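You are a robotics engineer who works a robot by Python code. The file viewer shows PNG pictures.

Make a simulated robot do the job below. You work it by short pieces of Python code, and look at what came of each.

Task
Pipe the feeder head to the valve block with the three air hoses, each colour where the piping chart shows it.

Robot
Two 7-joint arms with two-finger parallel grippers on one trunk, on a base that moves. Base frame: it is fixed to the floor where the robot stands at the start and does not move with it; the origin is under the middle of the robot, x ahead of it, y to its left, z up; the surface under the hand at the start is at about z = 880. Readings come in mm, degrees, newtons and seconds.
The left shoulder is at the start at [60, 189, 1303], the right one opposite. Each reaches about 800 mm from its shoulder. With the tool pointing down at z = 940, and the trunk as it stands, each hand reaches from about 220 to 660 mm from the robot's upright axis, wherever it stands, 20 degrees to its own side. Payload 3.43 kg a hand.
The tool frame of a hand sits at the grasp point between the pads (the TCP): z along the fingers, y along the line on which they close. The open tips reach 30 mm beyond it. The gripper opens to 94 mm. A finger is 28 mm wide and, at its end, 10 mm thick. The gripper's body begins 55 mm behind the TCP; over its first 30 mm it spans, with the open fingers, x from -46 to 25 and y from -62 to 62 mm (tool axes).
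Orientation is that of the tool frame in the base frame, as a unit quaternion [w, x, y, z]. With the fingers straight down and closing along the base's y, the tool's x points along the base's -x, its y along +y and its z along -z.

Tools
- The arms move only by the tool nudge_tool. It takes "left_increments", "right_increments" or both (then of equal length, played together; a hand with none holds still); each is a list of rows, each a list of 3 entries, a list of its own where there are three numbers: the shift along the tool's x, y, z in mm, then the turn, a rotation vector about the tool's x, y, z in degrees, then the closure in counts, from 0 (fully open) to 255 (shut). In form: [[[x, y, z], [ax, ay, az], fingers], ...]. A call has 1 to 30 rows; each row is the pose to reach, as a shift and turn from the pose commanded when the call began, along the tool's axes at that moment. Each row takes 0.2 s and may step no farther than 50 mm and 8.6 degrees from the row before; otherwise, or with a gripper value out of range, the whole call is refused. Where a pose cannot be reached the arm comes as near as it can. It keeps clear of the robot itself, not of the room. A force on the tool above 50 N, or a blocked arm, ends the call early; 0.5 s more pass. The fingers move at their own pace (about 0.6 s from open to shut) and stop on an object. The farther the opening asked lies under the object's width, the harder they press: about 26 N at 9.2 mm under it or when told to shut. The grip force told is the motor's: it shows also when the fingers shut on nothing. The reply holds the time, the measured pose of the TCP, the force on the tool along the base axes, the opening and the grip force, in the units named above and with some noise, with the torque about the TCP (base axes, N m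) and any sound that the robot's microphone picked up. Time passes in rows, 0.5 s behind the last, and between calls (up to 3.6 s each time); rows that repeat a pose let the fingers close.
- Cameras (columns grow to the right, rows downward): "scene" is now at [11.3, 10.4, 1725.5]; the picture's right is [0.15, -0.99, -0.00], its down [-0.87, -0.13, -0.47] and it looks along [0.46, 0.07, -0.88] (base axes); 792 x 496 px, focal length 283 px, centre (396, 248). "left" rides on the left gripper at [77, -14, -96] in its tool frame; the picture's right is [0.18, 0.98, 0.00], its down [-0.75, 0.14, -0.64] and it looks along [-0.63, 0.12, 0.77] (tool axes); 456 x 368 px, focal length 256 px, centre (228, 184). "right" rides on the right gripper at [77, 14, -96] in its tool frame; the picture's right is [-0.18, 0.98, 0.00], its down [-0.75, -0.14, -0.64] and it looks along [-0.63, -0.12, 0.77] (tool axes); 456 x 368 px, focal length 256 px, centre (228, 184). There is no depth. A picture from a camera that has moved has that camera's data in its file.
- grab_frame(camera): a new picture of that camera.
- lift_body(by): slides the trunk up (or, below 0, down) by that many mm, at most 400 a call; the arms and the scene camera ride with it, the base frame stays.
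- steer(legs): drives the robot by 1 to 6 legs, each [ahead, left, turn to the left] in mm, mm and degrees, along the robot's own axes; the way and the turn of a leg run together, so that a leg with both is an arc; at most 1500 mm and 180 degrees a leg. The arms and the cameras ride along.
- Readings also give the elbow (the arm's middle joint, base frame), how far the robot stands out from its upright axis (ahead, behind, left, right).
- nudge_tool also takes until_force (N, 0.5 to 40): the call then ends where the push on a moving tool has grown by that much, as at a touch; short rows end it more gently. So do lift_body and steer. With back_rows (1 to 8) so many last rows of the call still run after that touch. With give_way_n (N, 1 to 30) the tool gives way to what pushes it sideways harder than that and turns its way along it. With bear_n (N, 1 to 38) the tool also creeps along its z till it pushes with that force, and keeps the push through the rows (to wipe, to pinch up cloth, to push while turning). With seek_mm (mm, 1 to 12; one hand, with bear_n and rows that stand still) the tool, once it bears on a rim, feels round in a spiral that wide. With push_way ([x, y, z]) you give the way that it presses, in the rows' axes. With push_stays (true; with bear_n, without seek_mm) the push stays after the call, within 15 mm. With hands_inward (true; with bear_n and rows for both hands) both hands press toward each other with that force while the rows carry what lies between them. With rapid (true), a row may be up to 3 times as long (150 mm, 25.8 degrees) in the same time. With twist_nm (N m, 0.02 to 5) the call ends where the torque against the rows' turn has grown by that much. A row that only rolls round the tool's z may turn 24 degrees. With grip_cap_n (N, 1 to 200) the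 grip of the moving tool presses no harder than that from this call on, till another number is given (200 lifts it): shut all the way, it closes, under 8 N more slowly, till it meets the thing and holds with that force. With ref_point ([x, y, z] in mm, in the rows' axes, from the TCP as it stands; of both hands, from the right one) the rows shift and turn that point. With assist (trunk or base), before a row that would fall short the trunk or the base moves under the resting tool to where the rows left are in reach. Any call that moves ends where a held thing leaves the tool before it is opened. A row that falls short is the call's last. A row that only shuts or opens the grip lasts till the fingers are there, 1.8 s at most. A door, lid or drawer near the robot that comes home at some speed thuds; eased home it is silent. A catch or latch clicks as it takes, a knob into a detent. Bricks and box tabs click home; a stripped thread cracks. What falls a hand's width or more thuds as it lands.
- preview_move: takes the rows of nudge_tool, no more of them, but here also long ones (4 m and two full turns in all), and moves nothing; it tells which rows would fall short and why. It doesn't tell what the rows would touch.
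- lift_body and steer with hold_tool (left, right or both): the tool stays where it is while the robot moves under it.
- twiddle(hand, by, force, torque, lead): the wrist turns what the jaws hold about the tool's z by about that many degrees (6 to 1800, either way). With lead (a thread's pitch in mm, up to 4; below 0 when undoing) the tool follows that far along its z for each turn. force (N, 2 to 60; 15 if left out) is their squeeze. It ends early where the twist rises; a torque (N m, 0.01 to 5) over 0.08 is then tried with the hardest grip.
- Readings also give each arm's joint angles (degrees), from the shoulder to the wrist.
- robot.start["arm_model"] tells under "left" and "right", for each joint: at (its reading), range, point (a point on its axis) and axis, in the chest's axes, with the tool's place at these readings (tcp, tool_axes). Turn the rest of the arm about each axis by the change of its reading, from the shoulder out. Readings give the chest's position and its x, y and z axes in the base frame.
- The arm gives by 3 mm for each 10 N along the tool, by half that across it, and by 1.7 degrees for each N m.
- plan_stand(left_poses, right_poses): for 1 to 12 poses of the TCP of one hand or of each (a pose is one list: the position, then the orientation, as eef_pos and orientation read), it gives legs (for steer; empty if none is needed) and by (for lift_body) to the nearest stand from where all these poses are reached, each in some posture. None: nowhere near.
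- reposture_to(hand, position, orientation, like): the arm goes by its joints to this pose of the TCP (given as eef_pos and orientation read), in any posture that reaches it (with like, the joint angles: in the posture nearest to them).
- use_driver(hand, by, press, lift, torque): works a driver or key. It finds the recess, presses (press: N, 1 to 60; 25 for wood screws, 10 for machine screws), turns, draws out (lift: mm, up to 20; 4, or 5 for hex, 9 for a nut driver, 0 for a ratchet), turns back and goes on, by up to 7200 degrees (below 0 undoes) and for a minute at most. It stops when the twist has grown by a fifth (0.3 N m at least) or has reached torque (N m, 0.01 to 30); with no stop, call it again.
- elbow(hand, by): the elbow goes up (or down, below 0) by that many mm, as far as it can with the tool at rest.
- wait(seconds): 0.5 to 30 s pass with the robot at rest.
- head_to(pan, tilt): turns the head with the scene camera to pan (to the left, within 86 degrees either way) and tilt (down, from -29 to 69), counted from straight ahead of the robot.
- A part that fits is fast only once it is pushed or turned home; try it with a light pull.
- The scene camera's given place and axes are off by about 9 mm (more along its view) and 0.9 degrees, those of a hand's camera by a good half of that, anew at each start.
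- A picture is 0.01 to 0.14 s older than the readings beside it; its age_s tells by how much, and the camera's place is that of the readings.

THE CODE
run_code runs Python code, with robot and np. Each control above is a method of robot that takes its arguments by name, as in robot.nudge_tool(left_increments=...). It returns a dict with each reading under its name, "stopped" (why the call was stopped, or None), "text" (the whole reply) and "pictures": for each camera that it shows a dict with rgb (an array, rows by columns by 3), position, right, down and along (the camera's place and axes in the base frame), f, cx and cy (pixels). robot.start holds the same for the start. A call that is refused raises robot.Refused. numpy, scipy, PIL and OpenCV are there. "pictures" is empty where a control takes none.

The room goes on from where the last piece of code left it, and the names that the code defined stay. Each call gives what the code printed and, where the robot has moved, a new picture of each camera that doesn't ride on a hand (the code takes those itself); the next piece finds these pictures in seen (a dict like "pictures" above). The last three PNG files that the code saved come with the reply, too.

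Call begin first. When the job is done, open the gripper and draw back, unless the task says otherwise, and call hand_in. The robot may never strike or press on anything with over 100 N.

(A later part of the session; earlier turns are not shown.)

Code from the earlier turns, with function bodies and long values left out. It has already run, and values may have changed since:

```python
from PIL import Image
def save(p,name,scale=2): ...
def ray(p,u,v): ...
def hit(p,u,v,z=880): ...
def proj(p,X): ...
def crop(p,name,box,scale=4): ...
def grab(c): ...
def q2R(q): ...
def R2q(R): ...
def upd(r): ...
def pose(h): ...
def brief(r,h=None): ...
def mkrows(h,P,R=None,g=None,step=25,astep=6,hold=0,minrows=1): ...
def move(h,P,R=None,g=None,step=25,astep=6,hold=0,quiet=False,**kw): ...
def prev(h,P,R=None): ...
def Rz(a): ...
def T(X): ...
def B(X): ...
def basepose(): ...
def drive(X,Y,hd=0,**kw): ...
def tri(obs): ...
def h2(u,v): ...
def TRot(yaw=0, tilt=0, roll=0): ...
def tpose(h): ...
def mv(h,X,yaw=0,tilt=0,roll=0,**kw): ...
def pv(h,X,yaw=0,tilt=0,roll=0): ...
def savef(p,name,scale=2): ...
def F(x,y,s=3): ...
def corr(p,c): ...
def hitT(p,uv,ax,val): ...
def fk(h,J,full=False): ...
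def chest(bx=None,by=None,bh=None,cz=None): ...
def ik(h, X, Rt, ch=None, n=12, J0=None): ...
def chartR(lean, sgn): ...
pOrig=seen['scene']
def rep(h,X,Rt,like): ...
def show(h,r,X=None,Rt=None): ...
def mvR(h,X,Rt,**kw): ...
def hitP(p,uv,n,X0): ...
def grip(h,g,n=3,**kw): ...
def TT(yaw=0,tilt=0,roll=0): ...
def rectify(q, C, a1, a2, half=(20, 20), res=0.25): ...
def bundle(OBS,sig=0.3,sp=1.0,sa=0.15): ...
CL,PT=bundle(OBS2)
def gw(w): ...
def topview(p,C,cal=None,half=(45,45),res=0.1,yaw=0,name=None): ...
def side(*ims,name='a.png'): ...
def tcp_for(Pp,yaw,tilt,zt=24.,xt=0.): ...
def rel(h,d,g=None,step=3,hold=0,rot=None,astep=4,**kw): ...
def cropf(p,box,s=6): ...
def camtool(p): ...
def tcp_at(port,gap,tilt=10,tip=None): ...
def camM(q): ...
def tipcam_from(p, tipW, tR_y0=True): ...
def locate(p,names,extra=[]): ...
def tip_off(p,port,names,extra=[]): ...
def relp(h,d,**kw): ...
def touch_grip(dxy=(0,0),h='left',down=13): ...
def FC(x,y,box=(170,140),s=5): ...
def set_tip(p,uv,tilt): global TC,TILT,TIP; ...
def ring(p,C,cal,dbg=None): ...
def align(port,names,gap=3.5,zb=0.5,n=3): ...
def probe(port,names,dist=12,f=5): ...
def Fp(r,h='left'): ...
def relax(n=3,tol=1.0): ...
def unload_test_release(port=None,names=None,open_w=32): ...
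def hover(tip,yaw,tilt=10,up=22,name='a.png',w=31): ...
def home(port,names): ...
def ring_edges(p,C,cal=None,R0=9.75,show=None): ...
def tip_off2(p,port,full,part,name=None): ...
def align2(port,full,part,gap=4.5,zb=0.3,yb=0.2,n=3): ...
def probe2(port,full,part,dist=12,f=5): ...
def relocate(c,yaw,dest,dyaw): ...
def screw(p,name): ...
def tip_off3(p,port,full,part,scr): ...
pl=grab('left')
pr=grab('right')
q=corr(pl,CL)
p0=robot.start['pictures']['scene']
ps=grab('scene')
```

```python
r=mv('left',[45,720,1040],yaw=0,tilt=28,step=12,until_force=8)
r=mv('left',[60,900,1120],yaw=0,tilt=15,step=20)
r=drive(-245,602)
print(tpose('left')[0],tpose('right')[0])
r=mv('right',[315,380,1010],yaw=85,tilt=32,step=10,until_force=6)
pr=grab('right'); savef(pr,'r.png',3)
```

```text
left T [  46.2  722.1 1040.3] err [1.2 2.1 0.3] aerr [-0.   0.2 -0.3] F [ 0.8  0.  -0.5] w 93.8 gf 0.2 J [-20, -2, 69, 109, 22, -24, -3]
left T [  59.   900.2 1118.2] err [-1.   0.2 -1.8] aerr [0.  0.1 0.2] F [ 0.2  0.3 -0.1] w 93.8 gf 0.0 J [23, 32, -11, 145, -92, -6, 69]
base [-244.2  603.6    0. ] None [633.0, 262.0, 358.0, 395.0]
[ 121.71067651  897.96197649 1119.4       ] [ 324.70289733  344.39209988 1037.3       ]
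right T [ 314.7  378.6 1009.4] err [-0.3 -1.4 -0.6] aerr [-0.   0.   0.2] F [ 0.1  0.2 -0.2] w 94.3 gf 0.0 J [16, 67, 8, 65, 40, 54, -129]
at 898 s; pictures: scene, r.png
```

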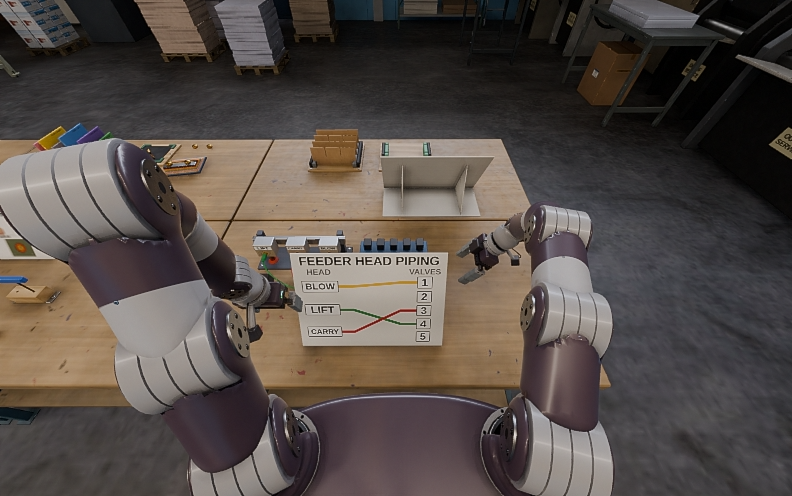

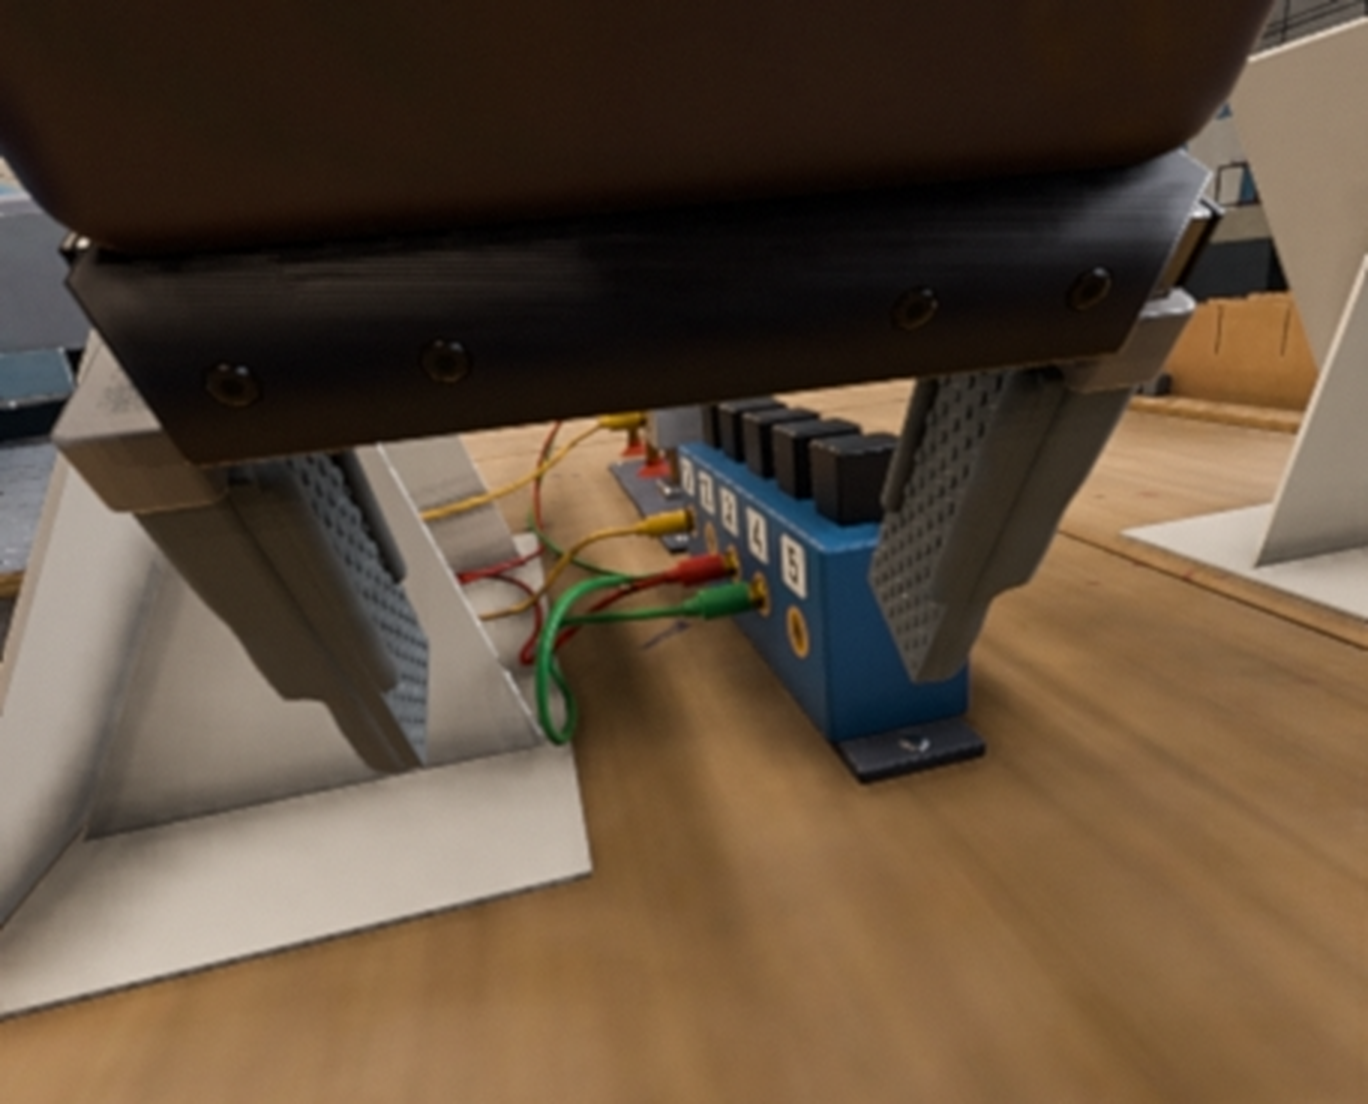

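```python
r=mv('left',[150,1030,1120],yaw=-10,tilt=15,step=20)
r=mv('left',[300,1045,1075],yaw=-38,tilt=15,step=15,until_force=6)
pl=grab('left'); savef(pl,'l.png',3)
```

```text
left T [ 149.9 1030.  1120.8] err [-0.1 -0.   0.8] aerr [-0.2  0.1  0.2] F [ 1.  -0.3  0.2] w 93.8 gf 0.0 J [42, 43, -14, 122, -148, -23, 100]
left T [ 301.3 1044.1 1073. ] err [ 1.3 -0.9 -2. ] aerr [ 0.1 -0.1 -0.4] F [-0.2  0.6  0.1] w 93.8 gf 0.0 J [33, 71, -18, 77, -160, -46, 95]
at 907 s; pictures: scene, l.png
```

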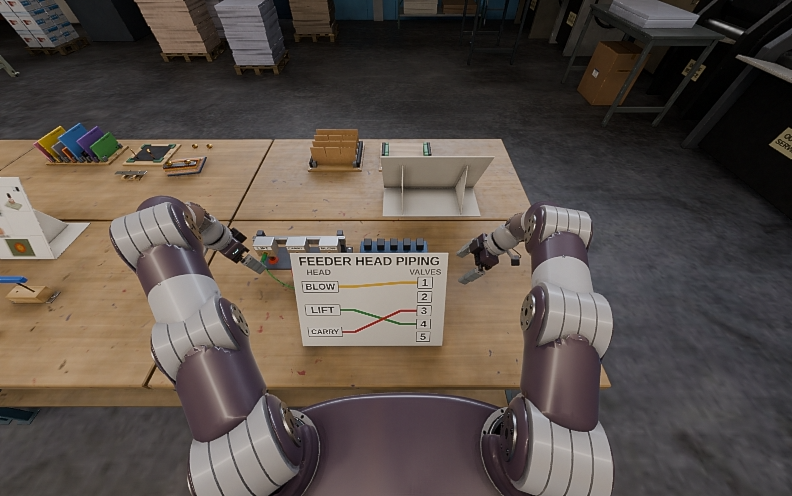

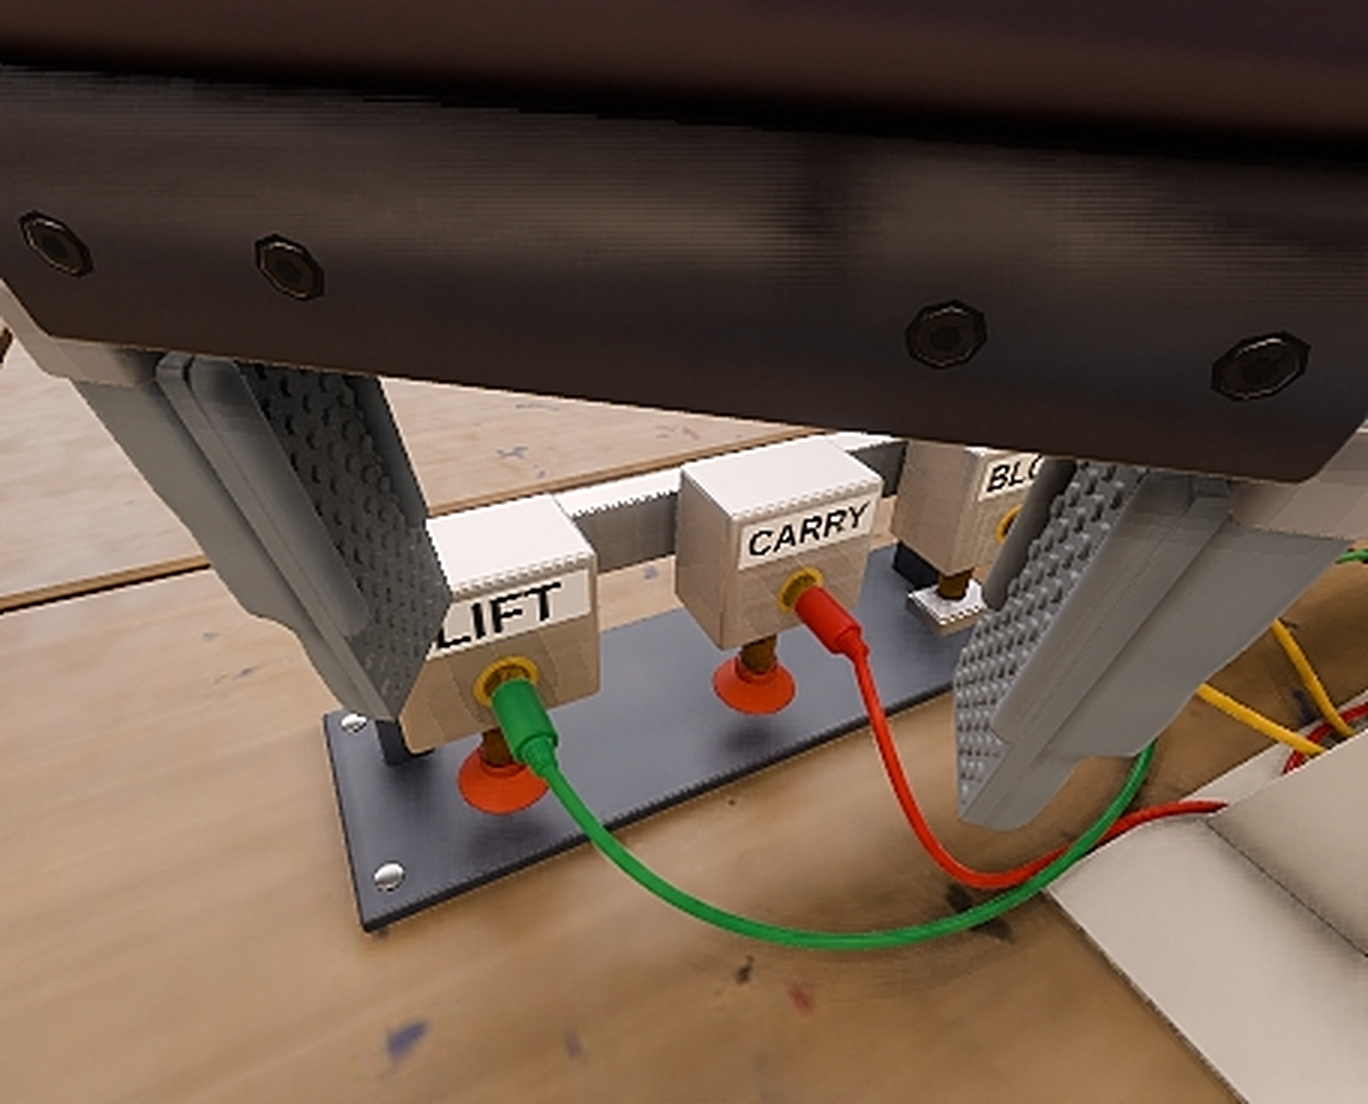

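```python
r=mv('left',[310,1010,1080],yaw=-58,tilt=20,step=10,until_force=6)
pl=grab('left'); savef(pl,'l.png',3)
```

```text
left T [ 310.8 1011.  1080.9] err [0.8 1.  0.9] aerr [-0.   0.   0.2] F [-0.1  0.3  0.2] w 93.8 gf 0.1 J [32, 72, -18, 74, -155, -54, 76]
at 908 s; pictures: scene, l.png
```

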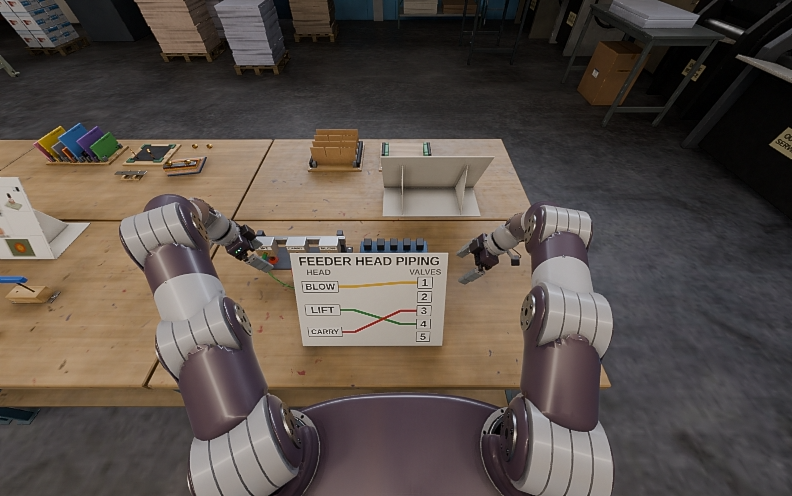

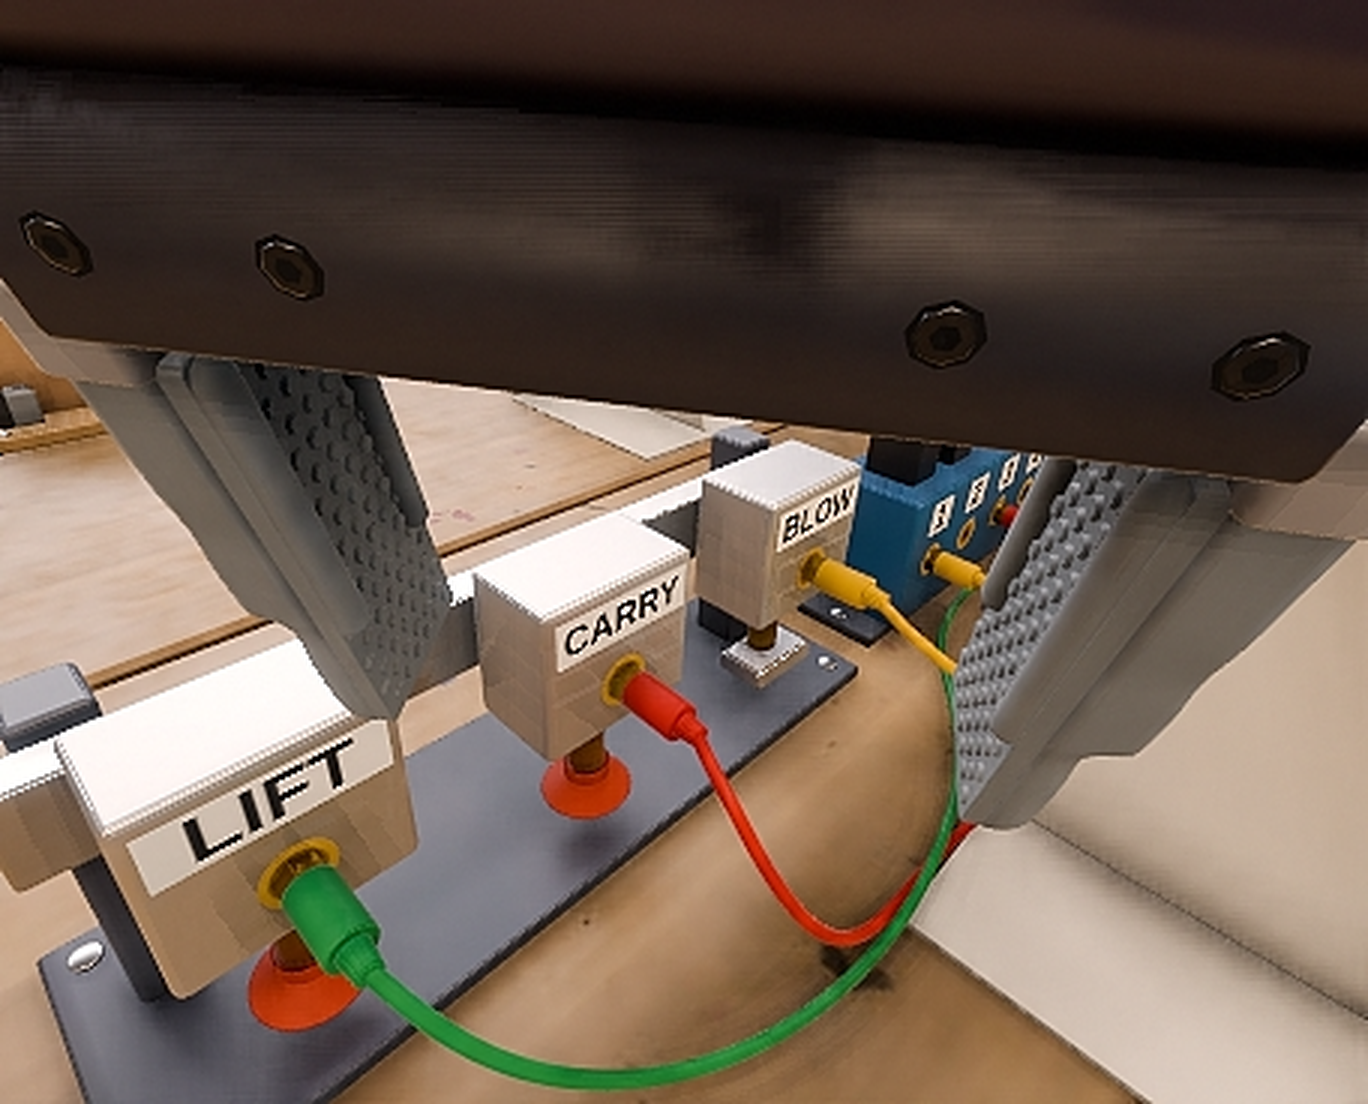

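```python
r=mv('left',[200,1070,1130],yaw=-15,tilt=15,step=20)
r=mv('right',[270,300,1070],yaw=60,tilt=20,step=20)
r=mv('right',[150,250,1130],yaw=15,tilt=10,step=20)
r=upd(robot.lift_body(by=135)); print(r['stopped'])
r=drive(-225,640)
r=upd(robot.wait(seconds=2))
ps=grab('scene')
a=Image.fromarray(pOrig['rgb']).crop((250,140,560,420)).resize((775,700),Image.LANCZOS)
b=Image.fromarray(ps['rgb']).crop((250,140,560,420)).resize((775,700),Image.LANCZOS)
im=Image.new('RGB',(1550,700)); im.paste(a,(0,0)); im.paste(b,(775,0)); im.save('cmp.png')
print(T(pOrig['position']),T(ps['position']))
```

```text
left T [ 199.  1067.8 1129.4] err [-1.  -2.2 -0.6] aerr [ 0.3 -0.2 -0.2] F [-0.2 -0.5  0.1] w 93.8 gf 0.0 J [41, 49, -13, 104, -157, -33, 104]
right T [ 269.9  298.4 1069.5] err [-0.1 -1.6 -0.5] aerr [ 0.1  0.  -0.1] F [-0.4  0.4 -0.8] w 94.3 gf 0.0 J [23, 46, 13, 86, 34, 38, -110]
right T [ 149.3  250.6 1130.7] err [-0.7  0.6  0.7] aerr [-0.1 -0.1 -0. ] F [ 0.2 -0.3 -0.1] w 94.3 gf 0.2 J [30, 23, 14, 114, 19, 23, -62]
None
base [-227.4  634.1    0. ] None [482.0, 253.0, 538.0, 415.0]
[-186.38529293  638.63414611 1847.5       ] [-198.02312813  638.33282911 1855.        ]
at 920 s; pictures: scene, cmp.png
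```

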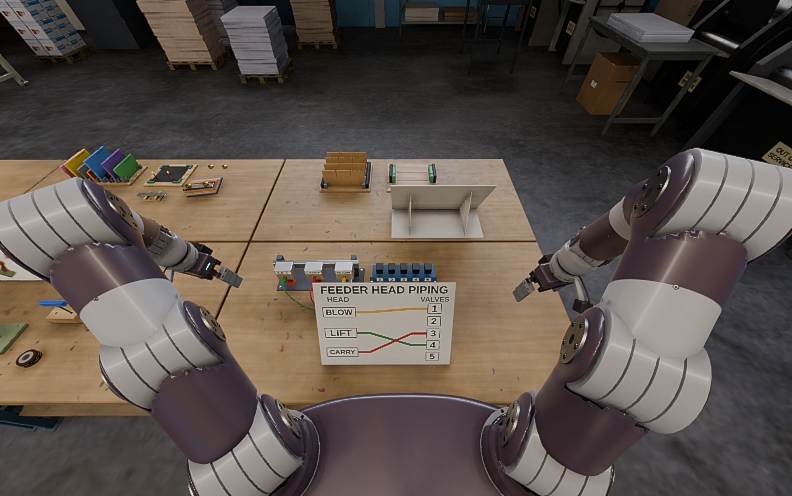

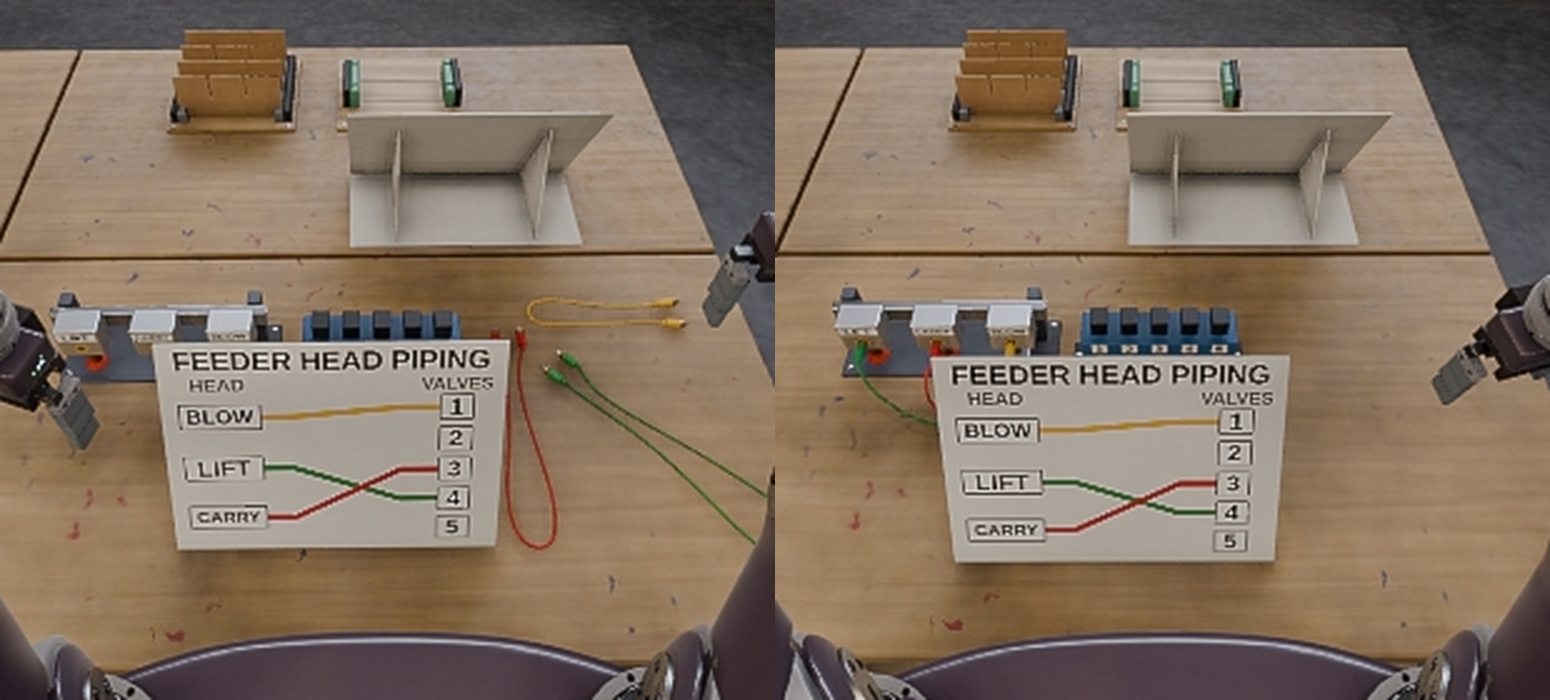

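```python
def h2(p,x,y,off=0): return hitT(p,(250+(x-off)/2.5,140+y/2.5),2,882)
o={k:h2(pOrig,*v) for k,v in dict(BL=(178,548),BR=(496,546),m1=(175,635),m2=(611,582),m3=(74,530)).items()}
n={k:h2(ps,*v,775) for k,v in dict(BL=(955,561),BR=(1274,561),m1=(953,624),m2=(1389,574),m3=(854,522)).items()}
for k in o: print(k,o[k].round(1),n[k].round(1),(n[k]-o[k]).round(1))
```

```text
BL [138.6 887.3 882. ] [110.1 884.6 882. ] [-28.5  -2.7  -0. ]
BR [137.  461.5 882. ] [110.3 459.4 882. ] [-26.6  -2.1   0. ]
m1 [ 32.4 874.1 882. ] [ 32.9 874.1 882. ] [0.5 0.1 0. ]
m2 [ 89.6 318.2 882. ] [ 93.8 309.8 882. ] [ 4.2 -8.4 -0. ]
m3 [ 164.1 1032.7  882. ] [ 162.3 1032.7  882. ] [-1.8  0.1 -0. ]
at 920 s; pictures: none, as the robot has not moved
```

```python
r=drive(-380,635)
r=upd(robot.wait(seconds=2)); print(r['left_gripper_width'],r['right_gripper_width'],r['left_force'],r['right_force'])
ps=grab('scene'); crop(ps,'c.png',(260,200,500,350),5)
```

```text
base [-376.5  640.     0. ] None [479.0, 257.0, 535.0, 418.0]
93.8 94.3 [-0.1, 0.2, -0.1] [-0.6, -0.2, 0.6]
at 924 s; pictures: scene, c.png
```

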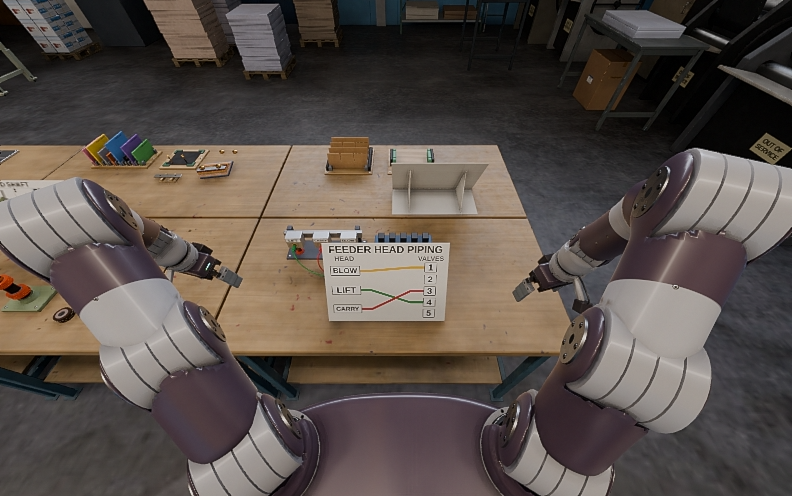

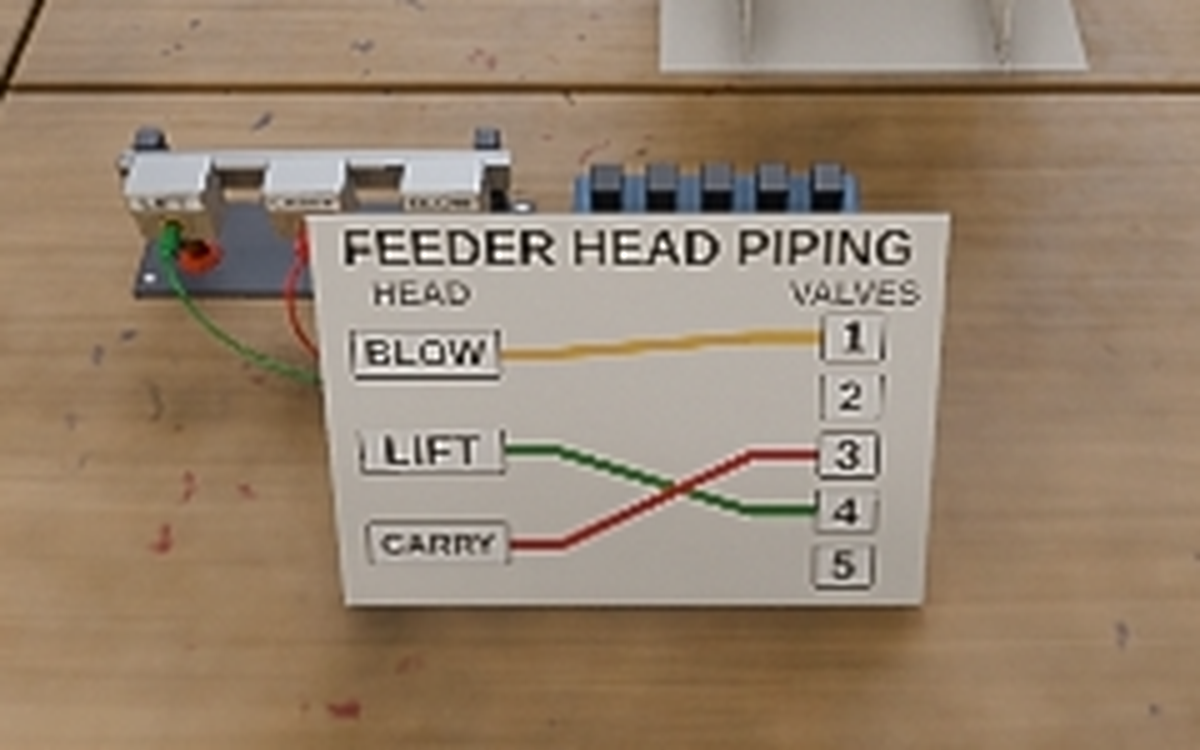

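Request:
hand_in()

```text
Handed in.
```

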